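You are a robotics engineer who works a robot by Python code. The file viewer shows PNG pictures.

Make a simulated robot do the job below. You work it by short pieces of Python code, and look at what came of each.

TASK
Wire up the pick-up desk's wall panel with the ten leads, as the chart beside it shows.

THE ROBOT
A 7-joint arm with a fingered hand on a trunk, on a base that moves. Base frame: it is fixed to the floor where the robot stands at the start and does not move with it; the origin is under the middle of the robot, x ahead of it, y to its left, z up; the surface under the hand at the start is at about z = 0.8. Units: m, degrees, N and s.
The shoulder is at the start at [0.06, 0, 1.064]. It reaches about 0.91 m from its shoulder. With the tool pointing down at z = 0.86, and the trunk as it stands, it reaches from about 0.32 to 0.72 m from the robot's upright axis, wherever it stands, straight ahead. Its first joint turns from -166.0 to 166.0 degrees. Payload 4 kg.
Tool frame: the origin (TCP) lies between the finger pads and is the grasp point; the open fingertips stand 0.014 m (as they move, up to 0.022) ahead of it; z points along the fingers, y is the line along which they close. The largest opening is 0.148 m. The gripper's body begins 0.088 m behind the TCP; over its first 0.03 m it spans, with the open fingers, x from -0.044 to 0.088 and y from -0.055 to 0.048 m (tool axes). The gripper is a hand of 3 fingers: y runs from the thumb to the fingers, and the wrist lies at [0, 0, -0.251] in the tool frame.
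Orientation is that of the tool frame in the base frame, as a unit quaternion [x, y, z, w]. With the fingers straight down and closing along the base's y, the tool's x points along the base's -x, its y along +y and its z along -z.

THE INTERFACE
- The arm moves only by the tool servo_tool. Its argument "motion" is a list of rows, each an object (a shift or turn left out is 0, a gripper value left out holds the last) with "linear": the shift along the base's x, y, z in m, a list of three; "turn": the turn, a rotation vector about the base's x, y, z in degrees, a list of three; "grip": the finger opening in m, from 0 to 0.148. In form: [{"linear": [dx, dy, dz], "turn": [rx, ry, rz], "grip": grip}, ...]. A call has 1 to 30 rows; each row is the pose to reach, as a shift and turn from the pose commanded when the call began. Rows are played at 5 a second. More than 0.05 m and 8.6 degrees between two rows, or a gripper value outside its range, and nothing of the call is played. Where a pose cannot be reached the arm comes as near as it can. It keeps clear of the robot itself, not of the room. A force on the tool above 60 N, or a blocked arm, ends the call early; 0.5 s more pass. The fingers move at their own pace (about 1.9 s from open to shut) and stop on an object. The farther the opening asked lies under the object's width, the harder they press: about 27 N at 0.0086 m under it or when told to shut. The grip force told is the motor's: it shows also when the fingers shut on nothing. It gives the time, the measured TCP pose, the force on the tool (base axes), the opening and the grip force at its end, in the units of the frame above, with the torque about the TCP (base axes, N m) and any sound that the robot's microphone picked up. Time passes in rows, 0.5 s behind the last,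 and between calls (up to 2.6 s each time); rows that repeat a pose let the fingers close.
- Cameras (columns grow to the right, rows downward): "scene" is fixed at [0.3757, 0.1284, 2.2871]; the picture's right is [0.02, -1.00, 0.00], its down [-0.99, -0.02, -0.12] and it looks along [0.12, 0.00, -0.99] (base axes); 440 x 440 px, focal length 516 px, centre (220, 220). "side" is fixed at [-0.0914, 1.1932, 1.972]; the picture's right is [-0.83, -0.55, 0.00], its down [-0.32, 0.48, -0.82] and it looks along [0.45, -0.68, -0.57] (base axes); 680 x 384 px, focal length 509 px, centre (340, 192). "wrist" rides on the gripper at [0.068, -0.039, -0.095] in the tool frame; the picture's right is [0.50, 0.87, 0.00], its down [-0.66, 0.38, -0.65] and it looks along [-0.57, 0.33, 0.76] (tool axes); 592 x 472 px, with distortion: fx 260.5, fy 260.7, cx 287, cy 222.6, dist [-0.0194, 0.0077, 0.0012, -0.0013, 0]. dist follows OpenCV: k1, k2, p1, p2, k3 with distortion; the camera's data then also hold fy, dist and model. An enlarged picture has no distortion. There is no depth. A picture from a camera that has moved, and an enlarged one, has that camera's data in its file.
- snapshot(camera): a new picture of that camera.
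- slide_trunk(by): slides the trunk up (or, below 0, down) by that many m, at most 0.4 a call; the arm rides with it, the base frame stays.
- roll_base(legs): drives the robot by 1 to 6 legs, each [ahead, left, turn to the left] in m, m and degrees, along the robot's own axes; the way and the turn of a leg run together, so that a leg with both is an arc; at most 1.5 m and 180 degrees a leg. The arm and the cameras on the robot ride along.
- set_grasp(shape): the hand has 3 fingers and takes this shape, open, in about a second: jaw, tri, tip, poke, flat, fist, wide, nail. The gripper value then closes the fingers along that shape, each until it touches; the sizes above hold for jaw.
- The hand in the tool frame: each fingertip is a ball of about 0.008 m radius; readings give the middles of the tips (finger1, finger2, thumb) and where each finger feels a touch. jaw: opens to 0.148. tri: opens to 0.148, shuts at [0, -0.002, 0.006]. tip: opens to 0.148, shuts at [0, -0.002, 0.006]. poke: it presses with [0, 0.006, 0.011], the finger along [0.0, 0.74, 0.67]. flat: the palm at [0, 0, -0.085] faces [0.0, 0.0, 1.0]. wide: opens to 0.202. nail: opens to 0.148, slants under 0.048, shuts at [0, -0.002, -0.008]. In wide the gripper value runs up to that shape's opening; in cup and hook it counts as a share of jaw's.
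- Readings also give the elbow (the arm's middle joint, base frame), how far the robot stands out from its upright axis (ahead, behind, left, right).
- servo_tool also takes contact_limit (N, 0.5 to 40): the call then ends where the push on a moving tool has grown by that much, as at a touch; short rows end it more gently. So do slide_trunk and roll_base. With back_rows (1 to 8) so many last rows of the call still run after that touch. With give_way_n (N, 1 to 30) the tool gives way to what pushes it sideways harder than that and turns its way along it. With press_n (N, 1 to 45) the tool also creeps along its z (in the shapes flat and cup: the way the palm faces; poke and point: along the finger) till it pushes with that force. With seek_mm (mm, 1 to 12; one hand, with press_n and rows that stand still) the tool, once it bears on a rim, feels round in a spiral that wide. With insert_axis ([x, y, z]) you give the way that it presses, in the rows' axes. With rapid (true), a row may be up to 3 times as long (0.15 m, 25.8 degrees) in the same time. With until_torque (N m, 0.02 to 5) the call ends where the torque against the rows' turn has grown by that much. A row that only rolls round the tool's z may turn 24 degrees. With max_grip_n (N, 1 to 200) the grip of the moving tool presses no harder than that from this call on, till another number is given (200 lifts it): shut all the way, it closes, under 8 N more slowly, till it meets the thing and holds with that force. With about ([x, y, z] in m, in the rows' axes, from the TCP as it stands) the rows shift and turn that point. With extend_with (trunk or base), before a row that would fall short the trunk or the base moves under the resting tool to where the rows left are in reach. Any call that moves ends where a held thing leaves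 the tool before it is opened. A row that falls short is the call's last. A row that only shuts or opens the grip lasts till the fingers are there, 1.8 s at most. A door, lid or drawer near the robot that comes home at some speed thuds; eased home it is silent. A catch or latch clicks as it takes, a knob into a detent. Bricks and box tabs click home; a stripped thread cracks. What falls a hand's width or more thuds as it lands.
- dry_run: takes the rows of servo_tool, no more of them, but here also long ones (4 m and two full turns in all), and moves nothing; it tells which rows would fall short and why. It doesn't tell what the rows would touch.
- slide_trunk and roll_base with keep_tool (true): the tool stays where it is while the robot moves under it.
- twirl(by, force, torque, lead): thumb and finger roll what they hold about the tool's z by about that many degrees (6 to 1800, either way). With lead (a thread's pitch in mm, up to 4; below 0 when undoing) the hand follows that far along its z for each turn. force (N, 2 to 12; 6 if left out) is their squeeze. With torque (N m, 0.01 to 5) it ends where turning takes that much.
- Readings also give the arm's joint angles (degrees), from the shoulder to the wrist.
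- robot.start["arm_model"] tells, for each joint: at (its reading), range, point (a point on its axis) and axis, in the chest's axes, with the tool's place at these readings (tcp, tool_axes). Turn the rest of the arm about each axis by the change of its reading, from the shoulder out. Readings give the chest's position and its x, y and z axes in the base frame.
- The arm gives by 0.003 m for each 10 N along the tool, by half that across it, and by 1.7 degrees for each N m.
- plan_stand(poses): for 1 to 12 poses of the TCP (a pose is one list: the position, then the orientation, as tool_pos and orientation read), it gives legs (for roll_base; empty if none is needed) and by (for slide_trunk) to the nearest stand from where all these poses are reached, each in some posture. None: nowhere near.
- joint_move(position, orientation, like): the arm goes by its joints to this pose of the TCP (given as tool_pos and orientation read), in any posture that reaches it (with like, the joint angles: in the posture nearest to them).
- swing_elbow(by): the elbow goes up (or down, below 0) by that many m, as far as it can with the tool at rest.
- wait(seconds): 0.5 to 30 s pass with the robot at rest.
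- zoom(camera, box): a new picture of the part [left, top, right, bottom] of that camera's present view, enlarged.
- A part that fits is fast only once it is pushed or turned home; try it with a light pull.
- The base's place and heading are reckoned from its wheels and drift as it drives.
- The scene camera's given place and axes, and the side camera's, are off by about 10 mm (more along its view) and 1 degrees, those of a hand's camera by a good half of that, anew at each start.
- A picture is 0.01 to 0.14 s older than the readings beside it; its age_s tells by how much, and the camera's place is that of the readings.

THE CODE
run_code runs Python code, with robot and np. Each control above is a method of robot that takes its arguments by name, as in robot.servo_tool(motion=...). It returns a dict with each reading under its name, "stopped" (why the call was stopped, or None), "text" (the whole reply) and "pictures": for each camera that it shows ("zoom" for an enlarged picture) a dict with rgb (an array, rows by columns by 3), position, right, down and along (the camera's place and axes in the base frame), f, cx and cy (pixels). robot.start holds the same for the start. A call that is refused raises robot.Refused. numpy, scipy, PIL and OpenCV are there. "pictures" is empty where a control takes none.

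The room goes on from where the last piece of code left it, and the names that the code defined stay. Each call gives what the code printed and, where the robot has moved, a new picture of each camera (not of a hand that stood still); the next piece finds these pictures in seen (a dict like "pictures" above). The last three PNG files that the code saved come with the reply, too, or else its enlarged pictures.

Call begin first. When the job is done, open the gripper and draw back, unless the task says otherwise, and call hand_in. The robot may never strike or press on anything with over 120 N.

Request:
begin()

```text
The code runs in /workdir/runs/start0.
time: 0.0
tool_pos: [0.3135, -0.1543, 0.9872]
orientation: [0.0, 1.0, 0.0, 0.0]
contact_force: [0.1, -1.0, 0.3]
torque: [-0.01, -0.01, 0.0]
finger_gap: 0.1481
gripper_force: 0.1
shape: jaw
fingertips: [[0.0711, 0.0414, 0.0055], [-0.0708, 0.0409, 0.0062], [-0.0005, -0.082, 0.0064]]
joint angles: [9.9, -3.8, -20.9, 130.2, -1.7, 53.3, -119.8]
elbow: [0.0715, -0.0152, 1.4018]
trunk travel left (down, up): [-0.499, 0.091]
robot x, y, heading: [-0.0015, 0.0005, 0.3]
stands out: [0.396, 0.285, 0.325, 0.261]
chest position: [0.0011, 0.0004, 1.0642]
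chest axes: [[1.0, 0.0, 0.0], [0.0, 1.0, 0.0], [0.0, 0.0, 1.0]]
at 0 s; pictures: scene, wrist, side
```

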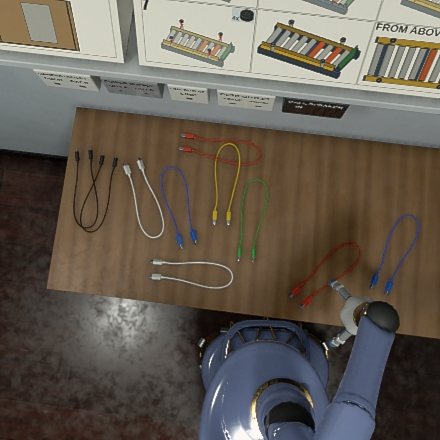

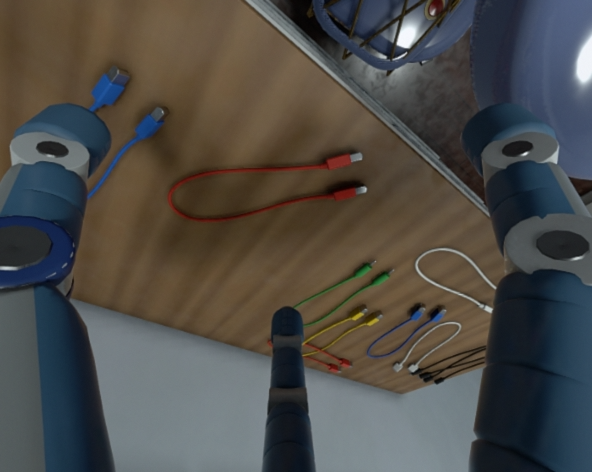

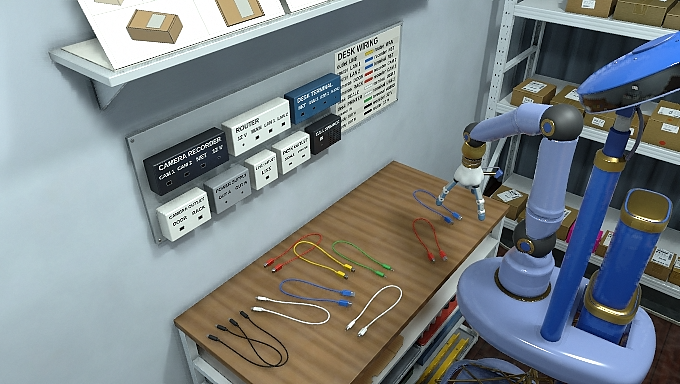

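```python
import json
print({k:(v if k!='pictures' else None) for k,v in robot.start.items()})
from PIL import Image
def save(p,name):
    Image.fromarray(np.asarray(p['rgb']).astype(np.uint8)).save(name)
r=robot.zoom(camera='side',box=[320,15,420,135]); save(r['pictures']['zoom'],'a.png')
r=robot.zoom(camera='side',box=[130,110,260,250]); save(r['pictures']['zoom'],'b.png')
r=robot.zoom(camera='side',box=[220,60,350,200]); save(r['pictures']['zoom'],'c.png')
print({k:(v if k!='rgb' else v.shape) for k,v in r['pictures']['zoom'].items()})
```

```text
{'stopped': None, 'text': 'time: 0.0\ntool_pos: [0.3135, -0.1543, 0.9872]\norientation: [0.0, 1.0, 0.0, 0.0]\ncontact_force: [0.1, -1.0, 0.3]\ntorque: [-0.01, -0.01, 0.0]\nfinger_gap: 0.1481\ngripper_force: 0.1\nshape: jaw\nfingertips: [[0.0711, 0.0414, 0.0055], [-0.0708, 0.0409, 0.0062], [-0.0005, -0.082, 0.0064]]\njoint angles: [9.9, -3.8, -20.9, 130.2, -1.7, 53.3, -119.8]\nelbow: [0.0715, -0.0152, 1.4018]\ntrunk travel left (down, up): [-0.499, 0.091]\nrobot x, y, heading: [-0.0015, 0.0005, 0.3]\nstands out: [0.396, 0.285, 0.325, 0.261]\nchest position: [0.0011, 0.0004, 1.0642]\nchest axes: [[1.0, 0.0, 0.0], [0.0, 1.0, 0.0], [0.0, 0.0, 1.0]]', 'time': 0.0, 'tool_pos': [0.3135, -0.1543, 0.9872], 'orientation': [0.0, 1.0, 0.0, 0.0], 'contact_force': [0.1, -1.0, 0.3], 'torque': [-0.01, -0.01, 0.0], 'finger_gap': 0.1481, 'gripper_force': 0.1, 'shape': 'jaw', 'fingertips': [[0.0711, 0.0414, 0.0055], [-0.0708, 0.0409, 0.0062], [-0.0005, -0.082, 0.0064]], 'joint angles': [9.9, -3.8, -20.9, 130.2, -1.7, 53.3, -119.8], 'elbow': [0.0715, -0.0152, 1.4018], 'trunk travel left (down, up)': [-0.499, 0.091], 'robot x, y, heading': [-0.0015, 0.0005, 0.3], 'stands out': [0.396, 0.285, 0.325, 0.261], 'chest position': [0.0011, 0.0004, 1.0642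], 'chest axes': [[1.0, 0.0, 0.0], [0.0, 1.0, 0.0], [0.0, 0.0, 1.0]], 'pictures': None, 'arm_model': {'at': [9.87, -3.76, -20.94, 130.2, -1.68, 53.32, -119.76], 'range': [[-164.0, 164.0], [-84.0, 118.0], [-147.0, 147.0], [2.0, 147.0], [-164.0, 164.0], [-115.0, 115.0], [-172.0, 172.0]], 'point': [[0.06, 0.0, -0.1617], [0.06, 0.0, 0.0002], [0.0535, 0.0011, 0.101], [0.0696, -0.015, 0.3383], [0.16, -0.0679, 0.3058], [0.3131, -0.1555, 0.1744], [0.3131, -0.1555, 0.1044]], 'axis': [[0.0, 0.0, -1.0], [0.1714, 0.9852, 0.0], [-0.0646, 0.0112, 0.9979], [0.5114, 0.859, 0.0235], [0.6962, -0.3981, -0.5973], [0.4964, 0.8681, -0.0001], [0.0, -0.0001, -1.0]], 'slides': [False, False, False, False, False, False, False], 'tcp': [0.3131, -0.1555, -0.0763], 'tool_axes': [[-1.0, 0.0, 0.0], [0.0, 1.0, -0.0001], [0.0, -0.0001, -1.0]]}}
{'position': array([-0.0914,  1.1932,  1.972 ]), 'right': array([-0.8324, -0.5542,  0.    ]), 'down': array([-0.3182,  0.478 , -0.8187]), 'along': array([ 0.4537, -0.6815, -0.5743]), 'f': 1396.6, 'cx': 490.9, 'cy': 362.1, 'age_s': 0.065, 'rgb': (384, 680, 3)}
at 0 s; pictures: a.png, b.png, c.png
```

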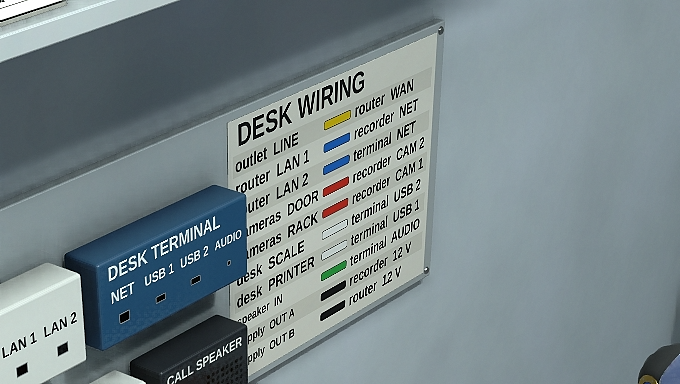

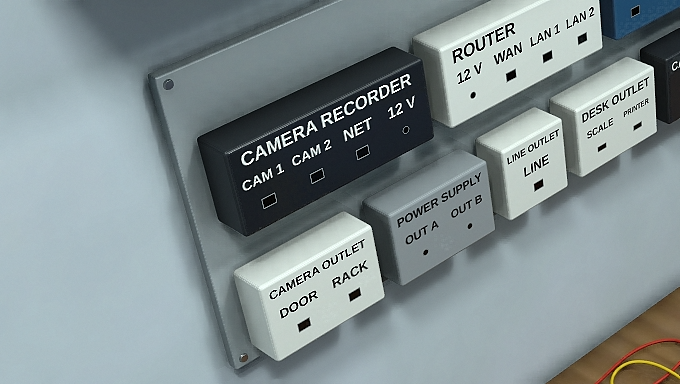

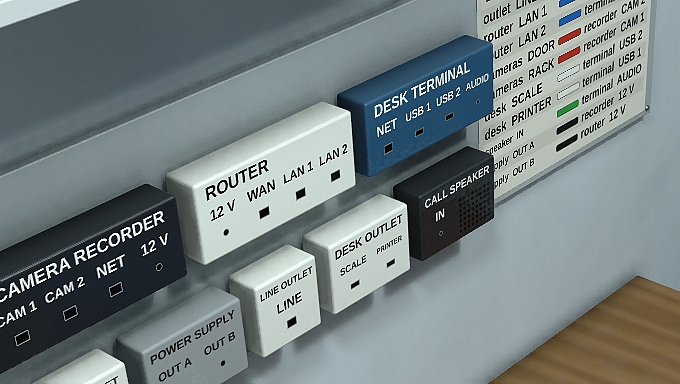

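```python
r=robot.zoom(camera='scene',box=[60,120,180,240]); save(r['pictures']['zoom'],'a.png')
r=robot.zoom(camera='scene',box=[140,120,300,300]); save(r['pictures']['zoom'],'b.png')
r=robot.zoom(camera='scene',box=[280,190,440,330]); save(r['pictures']['zoom'],'c.png')
for k,p in robot.start['pictures'].items(): print(k,{a:(b if a!='rgb' else b.shape) for a,b in p.items()})
```

```text
scene {'position': array([0.3757, 0.1284, 2.2871]), 'right': array([ 0.0249, -0.9997,  0.    ]), 'down': array([-0.9923, -0.0247, -0.1212]), 'along': array([ 0.1212,  0.003 , -0.9926]), 'f': 516.5, 'cx': 220.0, 'cy': 220.0, 'age_s': 0.071, 'rgb': (440, 440, 3)}
wrist {'position': array([ 0.2456, -0.1944,  1.0824]), 'right': array([-5.001e-01,  8.659e-01,  3.000e-04]), 'down': array([0.6555, 0.3783, 0.6537]), 'along': array([ 0.5659,  0.3271, -0.7568]), 'f': 260.5, 'cx': 287.0, 'cy': 222.6, 'fy': 260.7, 'dist': array([-0.0194,  0.0077,  0.0012, -0.0013,  0.    ]), 'model': 'radial', 'age_s': 0.034, 'rgb': (472, 592, 3)}
side {'position': array([-0.0914,  1.1932,  1.972 ]), 'right': array([-0.8324, -0.5542,  0.    ]), 'down': array([-0.3182,  0.478 , -0.8187]), 'along': array([ 0.4537, -0.6815, -0.5743]), 'f': 509.2, 'cx': 340.0, 'cy': 192.0, 'age_s': 0.065, 'rgb': (384, 680, 3)}
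at 0 s; pictures: a.png, b.png, c.png
```

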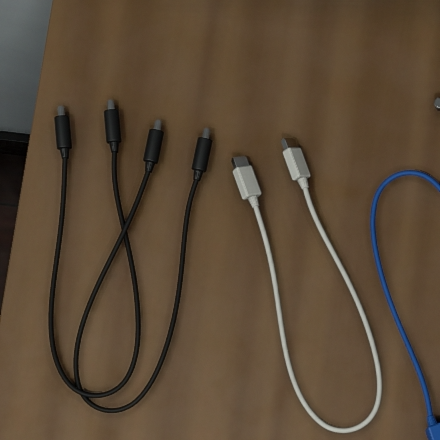

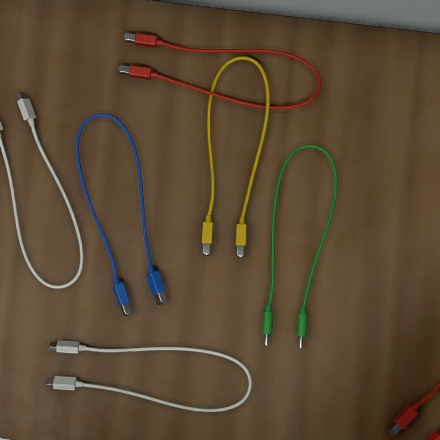

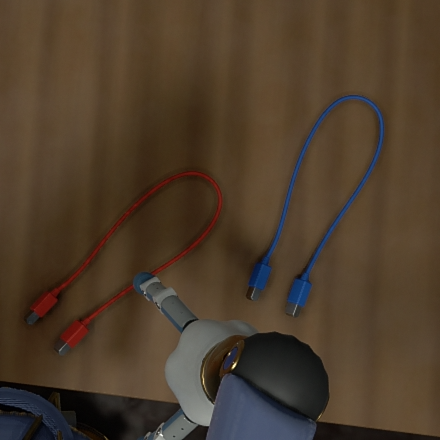

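```python
import time, cv2
from scipy.spatial.transform import Rotation as Rot
np.set_printoptions(precision=4,suppress=True,linewidth=150)
def ray(p,u,v):
    if 'dist' in p and p.get('dist') is not None:
        K=np.array([[p['f'],0,p['cx']],[0,p.get('fy',p['f']),p['cy']],[0,0,1]])
        x,y=cv2.undistortPoints(np.array([[[u,v]]],float),K,np.array(p['dist'],float))[0,0]
    else:
        x=(u-p['cx'])/p['f']; y=(v-p['cy'])/p['f']
    d=x*np.array(p['right'])+y*np.array(p['down'])+np.array(p['along'])
    return np.array(p['position'],float),d/np.linalg.norm(d)
def onz(p,u,v,z):
    o,d=ray(p,u,v); return o+d*(z-o[2])/d[2]
def tri(rs):
    A=np.zeros((3,3));b=np.zeros(3)
    for o,d in rs:
        M=np.eye(3)-np.outer(d,d);A+=M;b+=M@o
    x=np.linalg.solve(A,b)
    return x,[np.linalg.norm(np.cross(x-o,d)) for o,d in rs]
sc=robot.start['pictures']['scene']; sd=robot.start['pictures']['side']; wr=robot.start['pictures']['wrist']
for uv in [(77,108),(48,289),(440,137),(440,338)]: print(uv,onz(sc,*uv,0.8))
for uv in [(174,320),(394,160),(513,208)]: print(uv,onz(sd,*uv,0.8))
print(tri([ray(sc,77,108),ray(sd,174,320)]))
print(tri([ray(sc,35,68),ray(sd,172,241)]))
print(tri([ray(sc,295,291),ray(sd,432,258)]))
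```

```text
(77, 108) [0.8827 0.5672 0.8   ]
(48, 289) [0.3467 0.6187 0.8   ]
(440, 137) [ 0.8208 -0.5117  0.8   ]
(440, 338) [ 0.2374 -0.4961  0.8   ]
(174, 320) [0.8777 0.6213 0.8   ]
(394, 160) [ 0.7725 -0.5335  0.8   ]
(513, 208) [ 0.2229 -0.4764  0.8   ]
(array([0.9122, 0.5906, 0.7435]), [np.float64(0.011083139513908468), np.float64(0.011083139513908333)])
(array([0.8699, 0.5817, 1.0877]), [np.float64(0.013088519212725545), np.float64(0.013088519212725675)])
(array([ 0.366 , -0.0877,  0.7647]), [np.float64(0.008506506512781191), np.float64(0.008506506512781174)])
at 0 s; pictures: none, as the robot has not moved
```

```python
S=dict(robot.start)
def upd(r):
    global S
    if 'tool_pos' in r: S=r
    return r
def P(): return np.array(S['tool_pos'],float)
def RR(): return Rot.from_quat(S['orientation'])
def brief(r=None):
    r=r or S
    print('t',r['time'],'pos',r['tool_pos'],'F',r['contact_force'],'T',r['torque'],'gap',r['finger_gap'],'gf',r['gripper_force'],'stop',r['stopped'],'J',r.get('joint angles'))
def rows_to(pos,R=None,grip=None,step=0.03,astep=7.0,nmin=1):
    dp=np.array(pos,float)-P()
    rv=np.zeros(3) if R is None else np.degrees((R*RR().inv()).as_rotvec())
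    n=max(nmin,int(np.ceil(np.linalg.norm(dp)/step)),int(np.ceil(np.linalg.norm(rv)/astep)))
    rows=[]
    for i in range(1,n+1):
        row={'linear':[float(a) for a in dp*i/n],'turn':[float(a) for a in rv*i/n]}
        if grip is not None: row['grip']=float(grip)
        rows.append(row)
    return rows
def goto(pos,R=None,grip=None,step=0.03,astep=7.0,**kw):
    for it in range(6):
        rows=rows_to(pos,R,grip,step,astep)
        last=len(rows)<=30
        r=upd(robot.servo_tool(motion=rows[:30],**kw))
        if r['stopped']: print('STOPPED',r['stopped']); break
        if last: break
    return r
def dry(pos,R=None):
    dp=np.array(pos,float)-P()
    rv=np.zeros(3) if R is None else np.degrees((R*RR().inv()).as_rotvec())
    r=robot.dry_run(motion=[{'linear':[float(a) for a in dp],'turn':[float(a) for a in rv]}])
    return r['text']
def snap(c='wrist'):
    return robot.snapshot(camera=c)['pictures'][c]
def zoom(box,c='wrist'):
    return robot.zoom(camera=c,box=[int(b) for b in box])['pictures']['zoom']
z=zoom([300,130,400,215]); save(z,'a.png'); print({a:(b if a!='rgb' else b.shape) for a,b in z.items()})
z=zoom([80,55,190,150]); save(z,'b.png')
```

```text
{'position': array([ 0.2456, -0.1944,  1.0824]), 'right': array([-0.5001,  0.8659,  0.0003]), 'down': array([0.6555, 0.3783, 0.6537]), 'along': array([ 0.5659,  0.3271, -0.7568]), 'f': 1447.4, 'cx': -56.7, 'cy': 518.4, 'age_s': 0.034, 'rgb': (476, 592, 3)}
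at 0 s; pictures: a.png, b.png
```

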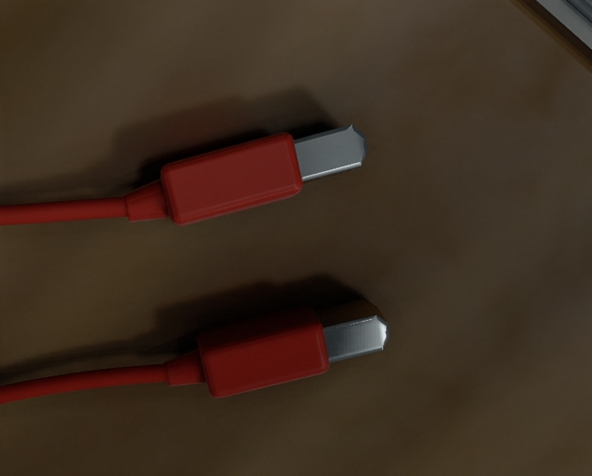

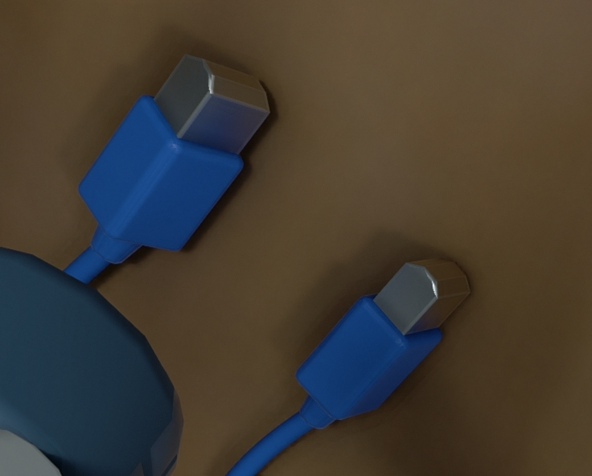

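```python
ims=[]
for sh in ['jaw','tri','tip','nail']:
    r=upd(robot.set_grasp(shape=sh))
    print(sh,r['fingertips'])
    for g in [0.06,0.04,0.025,0.015,0.008,0.0]:
        r=upd(robot.servo_tool(motion=[{'grip':g}]*2))
        print('  ',g,r['finger_gap'],r['fingertips'],r['gripper_force'])
        if g==0.015: ims.append(r['pictures']['wrist']['rgb'])
print(r['text'])
Image.fromarray(np.vstack([np.hstack(ims[:2]),np.hstack(ims[2:])]).astype(np.uint8)).save('a.png')
```

```text
jaw [[0.0711, 0.0414, 0.0055], [-0.0708, 0.0409, 0.0062], [-0.0005, -0.082, 0.0064]]
   0.06 0.0608 [[0.0336, 0.019, 0.0049], [-0.0326, 0.0189, 0.0044], [0.0001, -0.038, 0.0063]] 0.1
   0.04 0.0387 [[0.0246, 0.0139, 0.0061], [-0.0239, 0.0148, 0.0057], [0.0003, -0.0274, 0.0062]] 0.1
   0.025 0.0238 [[0.0134, 0.0065, 0.0041], [-0.0127, 0.0073, 0.0041], [0.0001, -0.017, 0.0047]] 0.1
   0.015 0.0151 [[0.013, 0.0069, 0.006], [-0.0136, 0.0068, 0.0065], [0.0004, -0.0151, 0.0056]] 0.1
Traceback (most recent call last):
  File "code5", line 9, in <module>
    if g==0.015: ims.append(r['pictures']['wrist']['rgb'])
                            ~~~~~~~~~~~~~^^^^^^^^^
KeyError: 'wrist'
at 7 s; pictures: scene, wrist, side
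```

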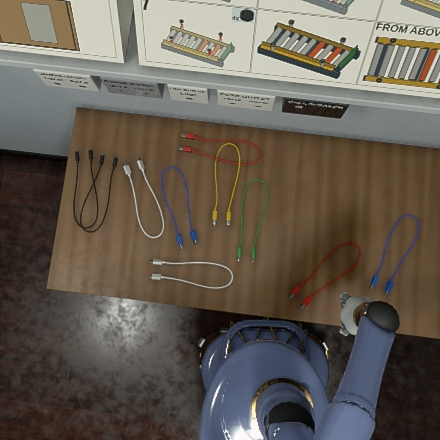

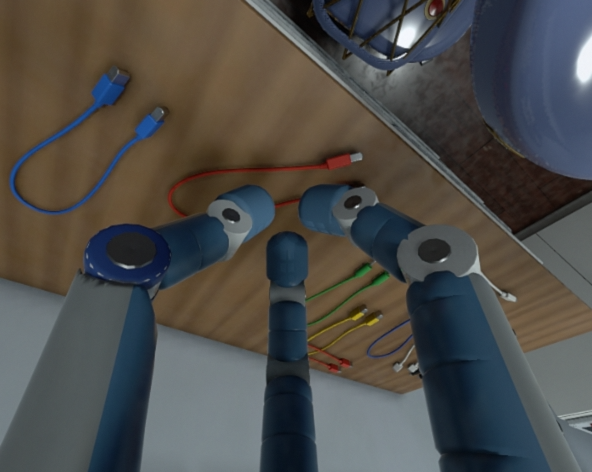

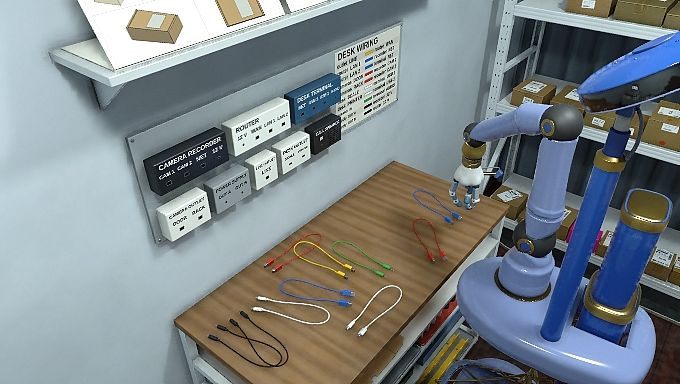

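```python
ims=[]
for sh in ['jaw','tri','tip','nail']:
    r=upd(robot.set_grasp(shape=sh))
    print(sh,r['fingertips'])
    for g in [0.04,0.025,0.015,0.008,0.0]:
        r=upd(robot.servo_tool(motion=[{'grip':g}]*4))
        print('  ',g,r['finger_gap'],r['fingertips'],r['gripper_force'])
        if g==0.015: ims.append(snap()['rgb'])
print(r['text'])
Image.fromarray(np.vstack([np.hstack(ims[:2]),np.hstack(ims[2:])]).astype(np.uint8)).save('a.png')
```

```text
jaw [[0.0412, 0.0243, 0.0061], [-0.0415, 0.0242, 0.0064], [0.0, -0.0493, 0.0062]]
   0.04 0.0399 [[0.0238, 0.0141, 0.006], [-0.0241, 0.0137, 0.0054], [0.0002, -0.0278, 0.0061]] 0.0
   0.025 0.0248 [[0.0176, 0.0099, 0.0058], [-0.0184, 0.01, 0.0057], [-0.0002, -0.0204, 0.0063]] 0.2
   0.015 0.0148 [[0.0133, 0.0072, 0.0052], [-0.0132, 0.0064, 0.0066], [0.0003, -0.0149, 0.0059]] 0.0
   0.008 0.0082 [[0.01, 0.0063, 0.0059], [-0.0096, 0.0057, 0.0052], [0.0002, -0.0123, 0.0059]] 0.0
   0.0 0.0 [[0.0044, 0.0033, 0.0053], [-0.0049, 0.0028, 0.0061], [-0.0003, -0.005, 0.005]] 26.8
tri [[0.0664, 0.0394, 0.0079], [-0.0672, 0.0376, 0.0078], [-0.0002, -0.0773, 0.0082]]
   0.04 0.0388 [[0.0236, 0.0147, 0.0062], [-0.0234, 0.0141, 0.0057], [0.0, -0.0277, 0.0063]] 0.0
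   0.025 0.0248 [[0.0167, 0.0104, 0.0063], [-0.0169, 0.0102, 0.0058], [0.0005, -0.0211, 0.0059]] 0.0
   0.015 0.0149 [[0.0135, 0.0074, 0.005], [-0.0128, 0.0068, 0.0051], [0.0003, -0.0154, 0.0061]] 0.1
   0.008 0.0073 [[0.0102, 0.0057, 0.0059], [-0.0102, 0.0059, 0.0058], [0.0004, -0.0124, 0.0063]] 0.0
   0.0 0.0 [[0.0057, 0.0034, 0.0059], [-0.0046, 0.0044, 0.0061], [-0.0005, -0.0049, 0.006]] 27.1
tip [[0.0664, 0.0393, 0.0085], [-0.0666, 0.0386, 0.0081], [0.0003, -0.0776, 0.0071]]
   0.04 0.041 [[0.0239, 0.0139, 0.0051], [-0.0238, 0.0136, 0.0043], [-0.0007, -0.0276, 0.0065]] 0.1
   0.025 0.0243 [[0.0183, 0.0099, 0.0065], [-0.0183, 0.01, 0.0055], [-0.0004, -0.0212, 0.006]] 0.1
   0.015 0.0154 [[0.0131, 0.0071, 0.0048], [-0.0136, 0.0078, 0.0056], [-0.0001, -0.0148, 0.006]] 0.1
   0.008 0.0072 [[0.0105, 0.0057, 0.0066], [-0.0107, 0.0051, 0.0053], [0.0001, -0.0124, 0.0054]] 0.1
   0.0 0.0002 [[0.0046, 0.0035, 0.0049], [-0.0051, 0.0044, 0.0053], [0.0004, -0.0051, 0.0049]] 26.8
nail [[0.0685, 0.039, 0.0069], [-0.0651, 0.038, 0.0084], [0.0004, -0.0782, 0.0074]]
   0.04 0.0387 [[0.0238, 0.0136, -0.0089], [-0.0241, 0.0138, -0.0079], [0.0002, -0.0284, -0.0077]] 0.0
   0.025 0.0247 [[0.0189, 0.0101, -0.0079], [-0.0177, 0.0095, -0.0085], [0.0, -0.0215, -0.0092]] 0.0
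   0.015 0.0146 [[0.0122, 0.0077, -0.0086], [-0.0126, 0.0084, -0.008], [-0.0007, -0.0155, -0.0086]] 0.0
   0.008 0.0077 [[0.0105, 0.0057, -0.0077], [-0.0094, 0.0061, -0.0085], [0.0002, -0.0107, -0.0085]] 0.1
   0.0 0.0001 [[0.0051, 0.0041, -0.0092], [-0.0046, 0.0039, -0.0074], [0.0001, -0.0049, -0.009]] 27.4
time: 44.1
tool_pos: [0.3135, -0.1543, 0.9872]
orientation: [0.0, 1.0, 0.0, 0.0]
contact_force: [0.0, -0.5, -0.4]
mean force: [0.12, 0.01, 0.0]
torque: [-0.01, 0.0, 0.01]
finger_gap: 0.0001
gripper_force: 27.4
shape: nail
fingertips: [[0.0051, 0.0041, -0.0092], [-0.0046, 0.0039, -0.0074], [0.0001, -0.0049, -0.009]]
joint angles: [9.9, -3.8, -20.9, 130.2, -1.7, 53.3, -119.8]
elbow: [0.0715, -0.0152, 1.4018]
joints allow a turn about the tool's z of: [290.0, -50.0]
trunk travel left (down, up): [-0.499, 0.091]
robot x, y, heading: [-0.0015, 0.0005, 0.3]
stands out: [0.371, 0.285, 0.325, 0.261]
chest position: [0.0011, 0.0004, 1.0642]
chest axes: [[1.0, 0.0, 0.0], [0.0, 1.0, 0.0], [0.0, 0.0, 1.0]]
at 44 s; pictures: scene, wrist, side, a.png
```

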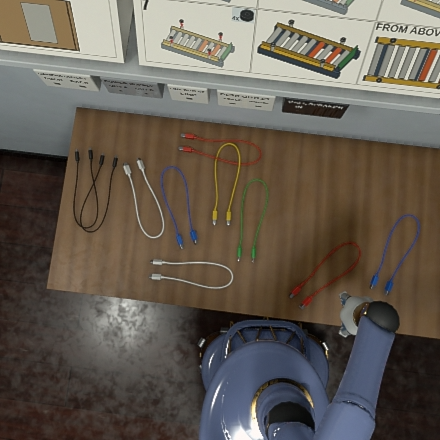

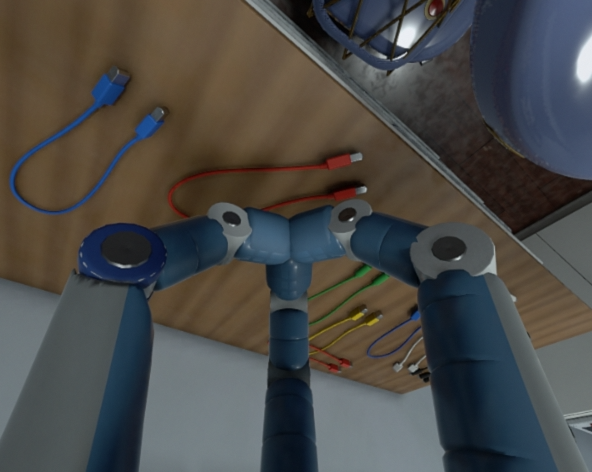

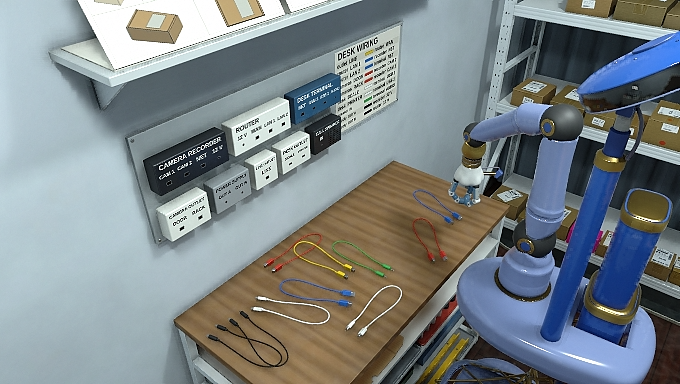

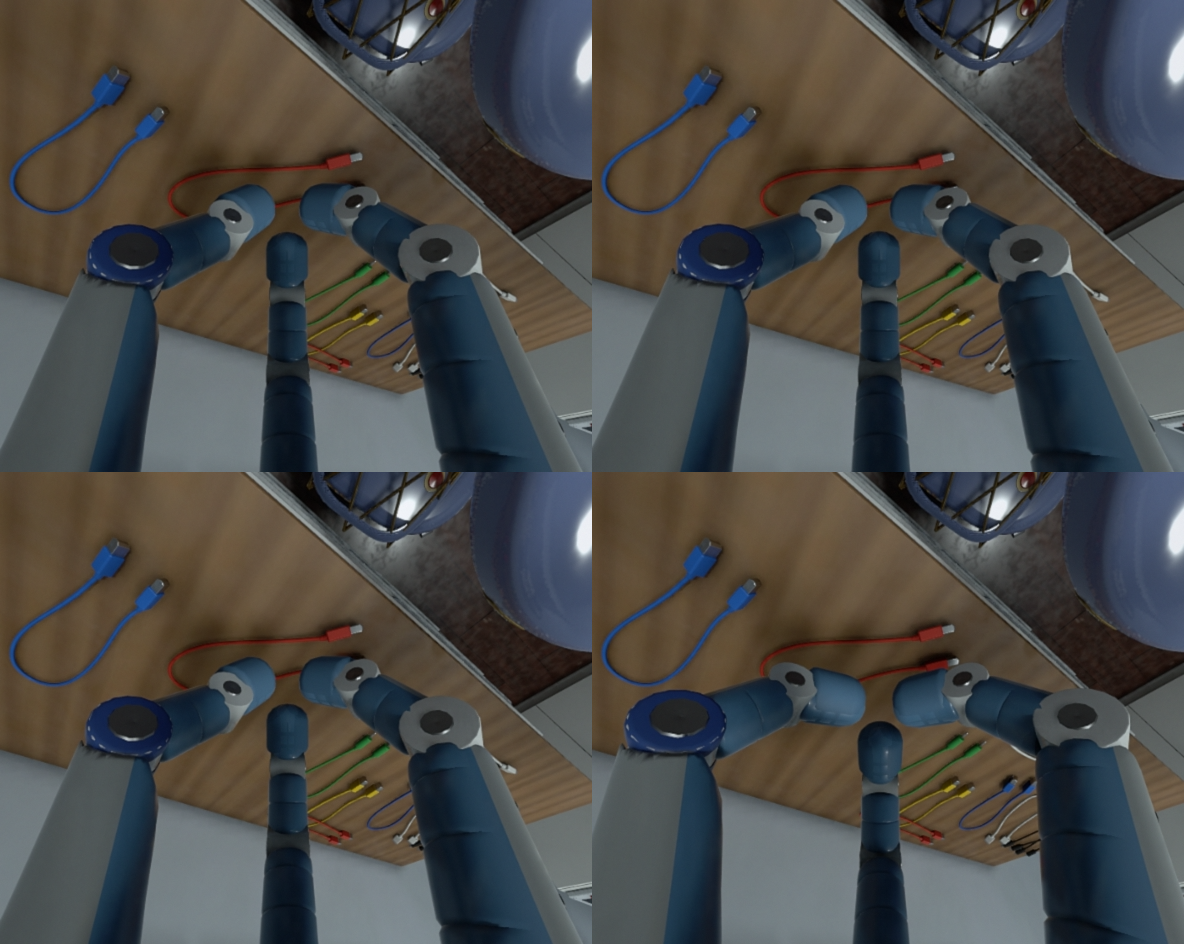

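```python
AM=robot.start['arm_model']
q0=np.array(AM['at']); QP=np.array(AM['point']); QA=np.array(AM['axis']); QA=QA/np.linalg.norm(QA,axis=1)[:,None]
QR=np.array(AM['range'])
T0=np.array(AM['tcp']); R0=np.array(AM['tool_axes']).T
def fk(q,full=False):
    R=np.eye(3);t=np.zeros(3);pts=[]
    for i in range(7):
        pts.append(R@QP[i]+t)
        Ri=Rot.from_rotvec(QA[i]*np.radians(q[i]-q0[i])).as_matrix()
        t=R@(QP[i]-Ri@QP[i])+t; R=R@Ri
    if full: return R@T0+t,R@R0,np.array(pts)
    return R@T0+t,R@R0
from scipy.optimize import least_squares
def chest():
    return np.array(S['chest position']),np.array(S['chest axes']).T
def ik(pos,R,qs,ch=None,w=0.002):
    c,A=ch or chest()
    p=A.T@(np.array(pos)-c); Rm=A.T@R.as_matrix()
    qs=np.clip(np.array(qs,float),QR[:,0]+1.01,QR[:,1]-1.01)
    def f(q):
        a,b=fk(q)
        return np.r_[(a-p)*100,Rot.from_matrix(b@Rm.T).as_rotvec()*20,(q-qs)*w]
    s=least_squares(f,qs,bounds=(QR[:,0]+1,QR[:,1]-1))
    e=f(s.x)
    return s.x,np.linalg.norm(e[:3])/100,np.degrees(np.linalg.norm(e[3:6])/20)
def Rtool(psi,phi,roll=0):
    # psi heading, phi: tool z below the horizontal; roll 0 = thumb on top
    ps,ph=np.radians(psi),np.radians(phi)
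    d=np.array([np.cos(ps),np.sin(ps),0]);up=np.array([0,0,1.])
    z=np.cos(ph)*d-np.sin(ph)*up; y=-(np.sin(ph)*d+np.cos(ph)*up); x=np.cross(y,z)
    return Rot.from_matrix(np.c_[x,y,z])*Rot.from_rotvec([0,0,np.radians(roll)])
print(fk(np.zeros(7),True))
for roll in [0,120,-120,60,-60,180]:
    for qs in ([0,20,0,90,0,30,-90],[0,20,0,90,0,30,90]):
        q,e,a=ik([0.78,0.0,1.1],Rtool(-5,35,roll),qs); print(roll,q.round(0),round(e,4),round(a,1))
```

```text
(array([ 0.0601, -0.0001,  0.9108]), array([[ 0.0001, -1.    ,  0.    ],
       [ 1.    ,  0.0001, -0.0001],
       [ 0.0001,  0.    ,  1.    ]]), array([[ 0.06  ,  0.    , -0.1617],
       [ 0.06  ,  0.    ,  0.0002],
       [ 0.06  , -0.    ,  0.1012],
       [ 0.0966, -0.0001,  0.3368],
       [ 0.0601, -0.    ,  0.4402],
       [ 0.0601, -0.0001,  0.6601],
       [ 0.0601, -0.0001,  0.7301]]))
0 [   3.   31.    7.   82.  -36.   15. -143.] 0.0 0.0
0 [-21.  33. -29.  82.  33.  14. 162.] 0.0 0.0
120 [-14.  32. -18.  82.  11.  13. -61.] 0.0 0.0
120 [ 10.  31.  18.  82. -51.  18. -12.] 0.0 0.0
-120 [-27.  35. -38.  82.  48.  17.  31.] 0.0 0.0
-120 [ -6.  31.  -6.  82. -14.  13.  80.] 0.0 0.0
60 [  -6.   31.   -6.   82.  -14.   13. -100.] 0.0 0.0
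60 [ 23.  35.  38.  82. 109. -25. 119.] 0.0 0.0
-60 [  33.   41.   56.   84.  -90.   33. -171.] 0.0022 1.7
-60 [-14.  32. -18.  82.  11.  13. 119.] 0.0 0.0
180 [-21.  33. -29.  82.  33.  14. -18.] 0.0 0.0
180 [  3.  31.   7.  82. -36.  15.  37.] 0.0 0.0
at 44 s; pictures: none, as the robot has not moved
```

```python
r=upd(robot.set_grasp(shape='jaw'))
goto(P()+[0.1,0.05,0.12],grip=0.148)
R=Rtool(15,15,-120)
q,e,a=ik([0.58,0.0,1.17],R,[0,0,0,110,0,-10,60]);print(q,e,a)
r=upd(robot.joint_move(position=[0.58,0.0,1.17],orientation=[float(x) for x in R.as_quat()],like=[float(x) for x in q])); print(r['text'])
```

```text
[  2.5417  -4.0697  -9.5736 131.5033 -54.2667 -32.5421 101.2716] 1.2760106023310751e-05 0.009478757974999025
time: 50.3
tool_pos: [0.5805, -0.0005, 1.1699]
orientation: [0.732, 0.302, 0.605, 0.081]
contact_force: [-0.1, -0.1, -0.4]
torque: [0.01, 0.02, -0.02]
finger_gap: 0.1469
gripper_force: 0.1
shape: jaw
fingertips: [[0.0708, 0.0412, 0.0058], [-0.0707, 0.0414, 0.0066], [-0.0003, -0.0821, 0.0066]]
joint angles: [0.3, -3.9, -11.6, 131.4, -53.4, -32.5, 100.4]
elbow: [0.0736, -0.006, 1.4034]
trunk travel left (down, up): [-0.499, 0.091]
robot x, y, heading: [-0.0015, 0.0005, 0.3]
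stands out: [0.616, 0.285, 0.325, 0.261]
chest position: [0.0012, 0.0004, 1.0642]
chest axes: [[1.0, 0.0, -0.0001], [0.0, 1.0, 0.0], [0.0001, 0.0, 1.0]]
at 50 s; pictures: scene, wrist, side
```

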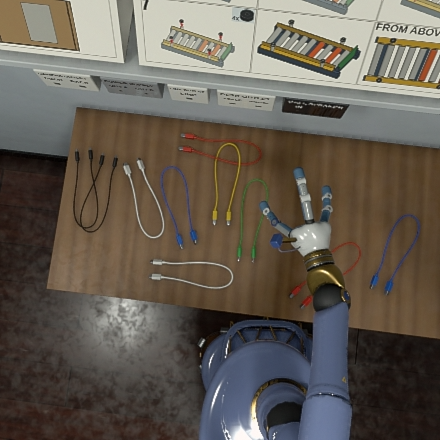

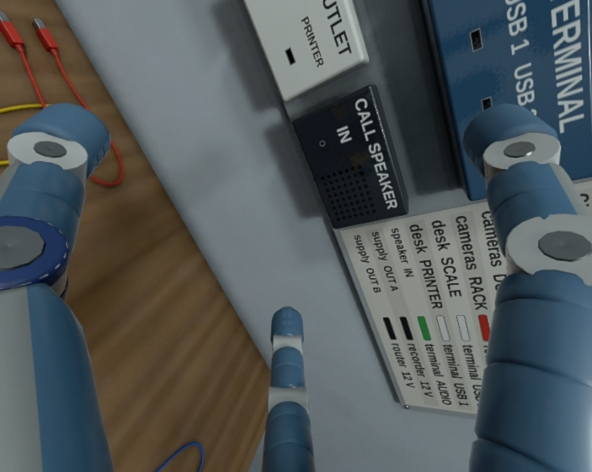

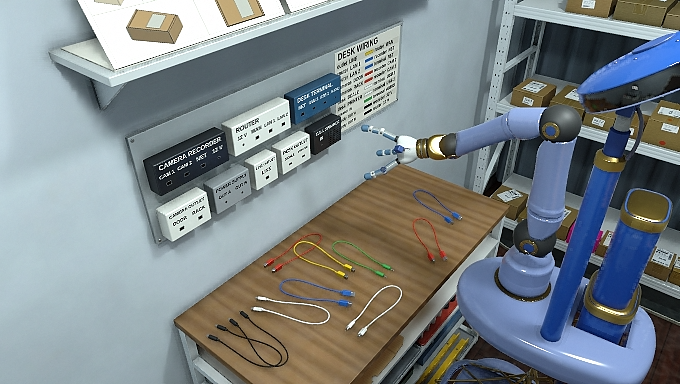

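```python
r=upd(robot.roll_base(legs=[[0.0,0.24,0],[0,0,-5]])); print(r['text'])
```

```text
time: 53.0
tool_pos: [0.5765, 0.1872, 1.1688]
orientation: [0.745, 0.271, 0.6, 0.109]
contact_force: [0.7, -0.5, -0.4]
torque: [0.01, 0.0, 0.04]
finger_gap: 0.1469
gripper_force: 0.0
shape: jaw
fingertips: [[0.0708, 0.0412, 0.0058], [-0.0707, 0.0414, 0.0066], [-0.0003, -0.0821, 0.0066]]
joint angles: [0.3, -3.9, -11.6, 131.4, -53.6, -32.6, 100.4]
elbow: [0.0718, 0.2254, 1.4017]
trunk travel left (down, up): [-0.499, 0.091]
robot x, y, heading: [0.0049, 0.2381, -5.2]
stands out: [0.616, 0.295, 0.326, 0.306]
chest position: [-0.0001, 0.2409, 1.0636]
chest axes: [[0.9959, -0.0909, 0.0], [0.0909, 0.9959, -0.0003], [0.0, 0.0003, 1.0]]
at 53 s; pictures: scene, wrist, side
```

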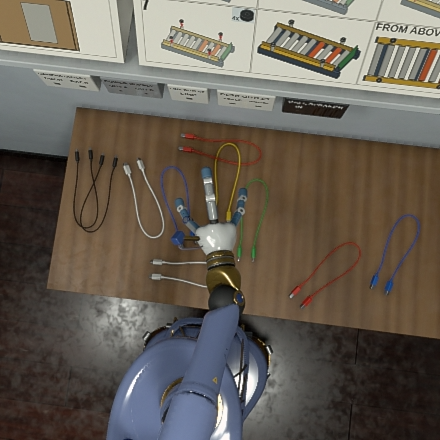

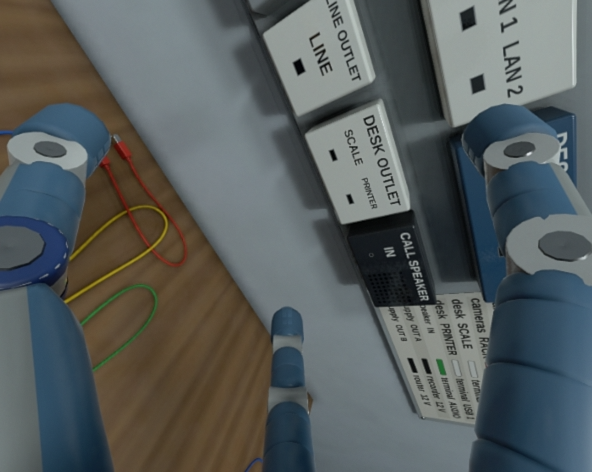

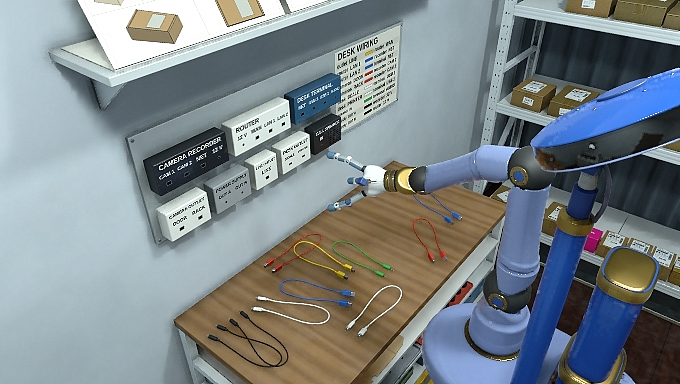

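```python
CAL=[]
def grab(tag=''):
    r=upd(robot.wait(seconds=0.5))
    p=snap(); p=dict(p); p['tp']=P(); p['tq']=np.array(S['orientation']); p['J']=np.array(S['joint angles']); p['tag']=tag
    p['chest']=chest()
    return p
views=[([0.62,0.20,1.17],(15,-10,-120)),([0.66,0.10,1.20],(5,-10,-120)),([0.66,0.0,1.2],(10,0,-100)),([0.64,0.3,1.2],(20,-10,-120)),
       ([0.66,0.42,1.2],(25,-10,-120)),([0.68,0.48,1.17],(35,0,-140))]
for pos,o in views:
    R=Rtool(*o); q,e,a=ik(pos,R,S['joint angles']); print(q.round(0),round(e,4),round(a,2))
    if e>0.002: continue
    goto(pos,R); brief(); CAL.append(grab())
def mosaic(ps,name,nc=3):
    ims=[np.asarray(p['rgb'] if isinstance(p,dict) else p).astype(np.uint8) for p in ps]
    h=max(i.shape[0] for i in ims); w=max(i.shape[1] for i in ims)
    nr=(len(ims)+nc-1)//nc
    M=np.zeros((h*nr,w*nc,3),np.uint8)
    for k,i in enumerate(ims): M[k//nc*h:k//nc*h+i.shape[0],k%nc*w:k%nc*w+i.shape[1]]=i
    Image.fromarray(M).save(name)
mosaic(CAL,'a.png')
```

```text
[  2.  16. -10. 131. -33. -73.  80.] 0.0 0.0
t 54.3 pos [0.6196, 0.198, 1.1708] F [0.3, 0.7, 0.0] T [-0.01, -0.02, 0.0] gap 0.1469 gf 0.0 stop None J [1.8, 16.4, -11.0, 130.5, -32.9, -73.1, 80.6]
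[  6.  19. -14. 119. -32. -65.  85.] 0.0 0.0
t 56.1 pos [0.661, 0.1013, 1.2005] F [-0.5, -0.2, 0.2] T [0.0, 0.01, -0.02] gap 0.1469 gf 0.1 stop None J [6.4, 19.1, -13.7, 119.1, -31.3, -65.1, 84.9]
[ 18.  24. -19. 103. -59. -63. 130.] 0.0 0.0
t 57.8 pos [0.6588, 0.0009, 1.199] F [0.4, 0.5, -0.4] T [0.0, -0.02, 0.0] gap 0.1469 gf 0.0 stop None J [20.6, 23.9, -15.7, 102.7, -60.0, -62.1, 128.9]
[ -5.  14.  -4. 127. -26. -64.  77.] 0.0 0.01
t 60.7 pos [0.64, 0.3009, 1.2018] F [-1.3, -1.0, -0.1] T [0.01, 0.0, 0.02] gap 0.1469 gf 0.0 stop None J [-3.1, 13.6, -1.1, 126.7, -25.5, -63.7, 76.5]
[-13.  18.   5. 119. -15. -59.  69.] 0.0 0.0
t 62.6 pos [0.6606, 0.4205, 1.1989] F [0.1, 0.1, -0.2] T [-0.02, -0.01, 0.04] gap 0.1469 gf 0.0 stop None J [-15.6, 18.6, 2.4, 119.5, -13.7, -59.0, 68.5]
[-18.  23.   1. 110. -30. -46.  62.] 0.0 0.0
t 64.3 pos [0.6795, 0.4777, 1.1689] F [-0.2, 0.1, 0.1] T [0.02, -0.03, 0.0] gap 0.1469 gf 0.0 stop None J [-17.5, 22.5, 1.5, 109.8, -30.5, -46.1, 61.8]
at 65 s; pictures: scene, wrist, side, a.png
```

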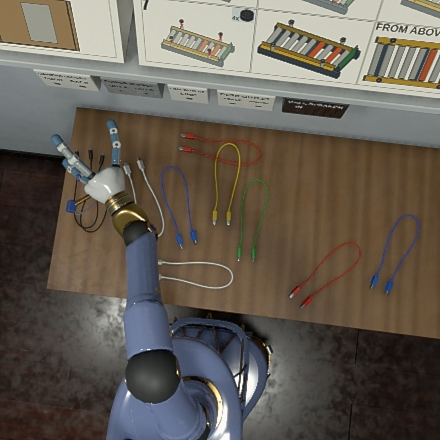

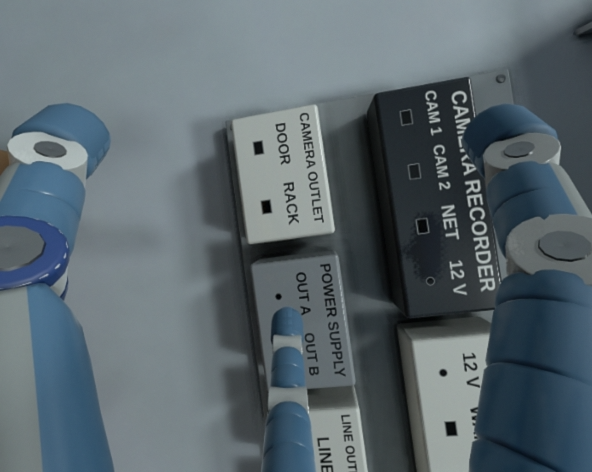

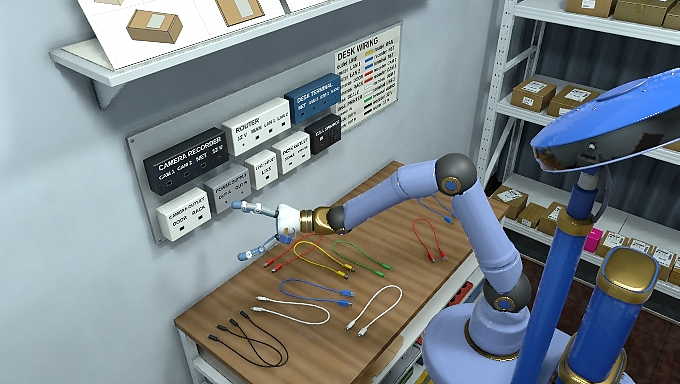

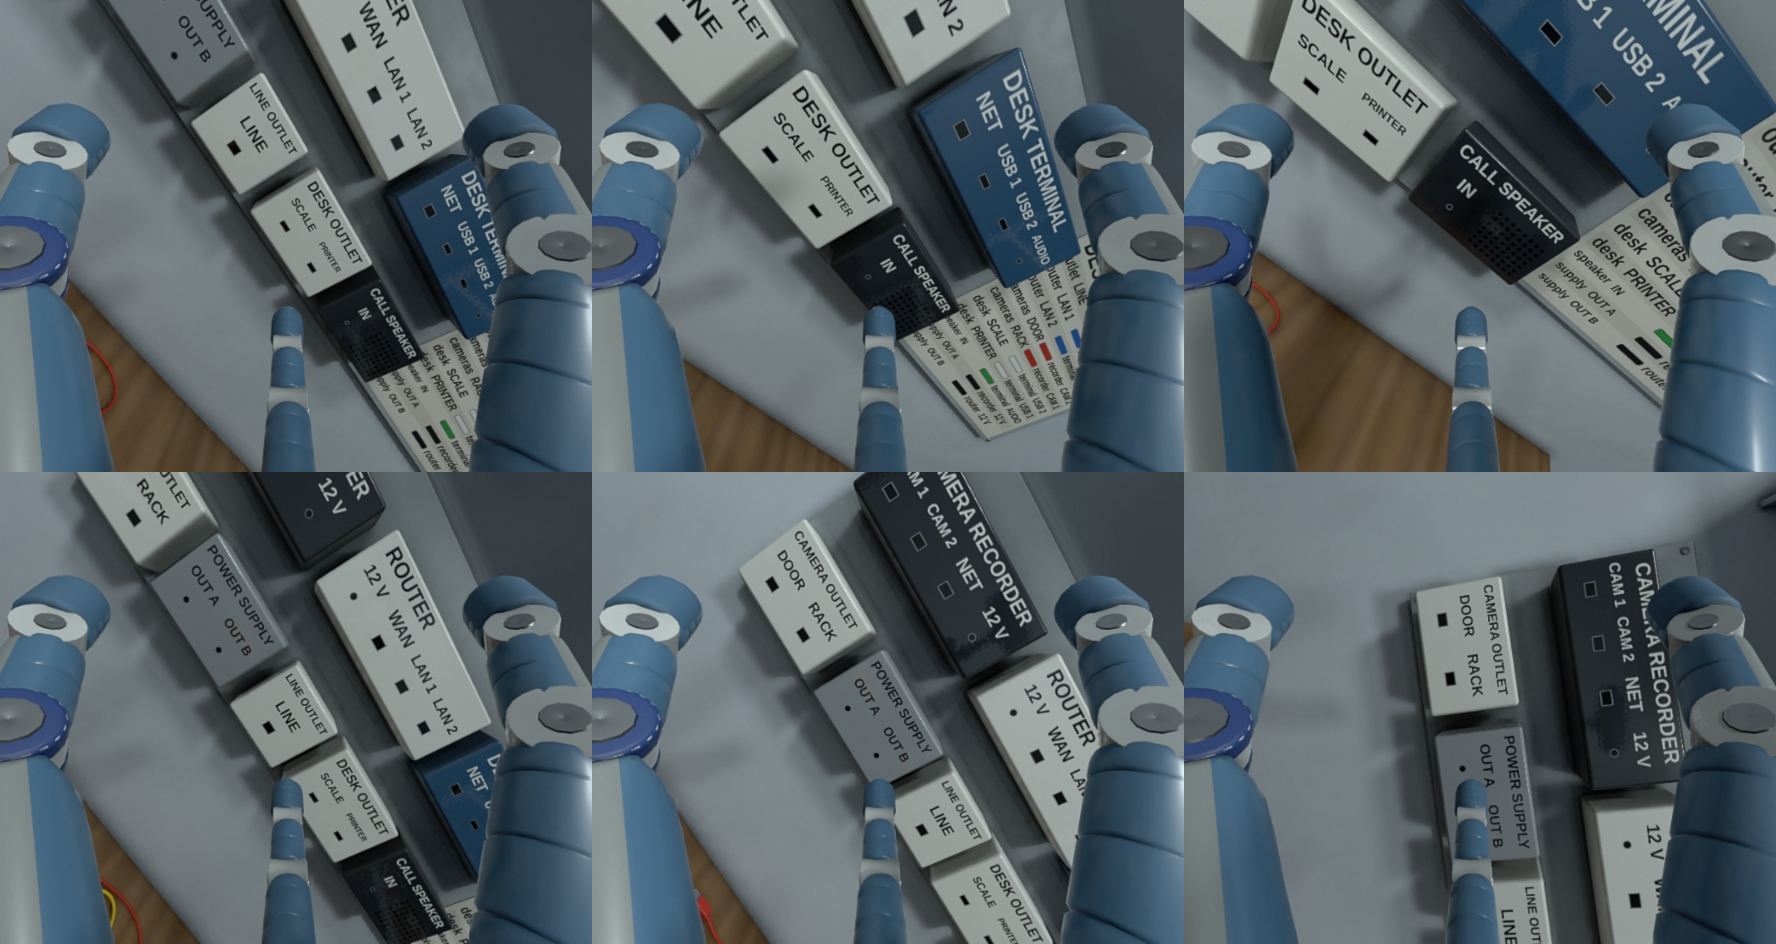

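```python
zs=[zoom([215,110,313,188]),zoom([375,150,473,228]),zoom([380,220,478,298]),zoom([235,260,333,338])]
mosaic(zs,'a.png',2)
# rough sockets
obs={
'DOOR':[(4,772-592,583-472),(5,258,148)],
'RACK':[(3,134,517-472),(4,803-592,634-472),(5,266,207)],
'OUTA':[(3,186,599-472),(4,848-592,708-472),(5,278,296)],
'OUTB':[(0,174,55),(3,219,650-472),(4,876-592,755-472)],
'LINE':[(0,233,148),(1,668-592,28),(3,268,727-472),(4,922-592,830-472)],
'SCALE':[(0,285,226),(1,770-592,155),(2,1311-1184,86),(3,313,797-472)],
'PRINTER':[(0,311,267),(1,815-592,211),(2,1370-1184,137),(3,338,835-472)],
'SPK':[(0,347,323),(1,868-592,277),(2,1449-1184,206)],
'CAM1':[(4,890-592,491-472),(5,406,117)],
'CAM2':[(4,918-592,541-472),(5,414,171)],
'RNET':[(4,946-592,590-472),(5,422,226)],
'R12':[(3,309,513-472),(4,972-592,637-472),(5,430,281)],
'RT12':[(3,353,596-472),(4,1013-592,712-472),(5,443,373)],
'WAN':[(0,349,42),(3,378,642-472),(4,1037-592,756-472),(5,451,428)],
'LAN1':[(0,374,95),(3,402,686-472),(4,1060-592,798-472)],
'LAN2':[(0,397,142),(1,914-592,22),(3,424,727-472)],
'TNET':[(0,429,211),(1,962-592,130),(3,456,789-472)],
'USB1':[(0,447,248),(1,984-592,181),(2,1550-1184,32)],
'USB2':[(0,463,283),(1,1003-592,224),(2,1604-1184,94)],
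}
SOCK0={}
for k,o in obs.items():
    x,e=tri([ray(CAL[i],u,v) for i,u,v in o]); SOCK0[k]=x; print(k,x,np.array(e)*1000)
```

```text
DOOR [0.8009 0.5367 1.1386] [1.2415 1.2415]
RACK [0.8084 0.4818 1.1349] [1.1376 1.8608 1.1909]
OUTA [0.8004 0.3938 1.1346] [1.4486 0.9496 1.0087]
OUTB [0.7969 0.3346 1.1326] [1.0624 0.7798 0.9785]
LINE [0.7829 0.2368 1.1332] [1.7685 1.1089 0.2974 2.0009]
SCALE [0.7729 0.1381 1.1334] [0.949  1.3856 1.1773 0.1917]
PRINTER [0.7672 0.0792 1.1335] [0.8115 1.3906 1.3569 0.6261]
SPK [ 0.7576 -0.01    1.1335] [1.368  1.4121 1.8475]
CAM1 [0.8101 0.5443 1.2752] [1.0348 1.0348]
CAM2 [0.8059 0.4949 1.2757] [0.805 0.805]
RNET [0.8038 0.4444 1.277 ] [0.6726 0.6726]
R12 [0.8015 0.3933 1.2778] [0.9158 1.028  0.6172]
RT12 [0.7922 0.3089 1.2778] [1.4752 1.1211 1.0033]
WAN [0.7878 0.2573 1.278 ] [1.3915 0.9694 0.7089 1.6689]
LAN1 [0.7837 0.205  1.278 ] [1.2915 0.2029 1.2989]
LAN2 [0.7742 0.156  1.2765] [0.7146 0.8371 1.1633]
TNET [0.7666 0.0727 1.2766] [0.6125 0.6216 1.0413]
USB1 [0.763  0.0211 1.2776] [0.4701 1.275  1.4569]
USB2 [ 0.7586 -0.0317  1.278 ] [0.6646 1.1195 1.4813]
at 65 s; pictures: a.png
```

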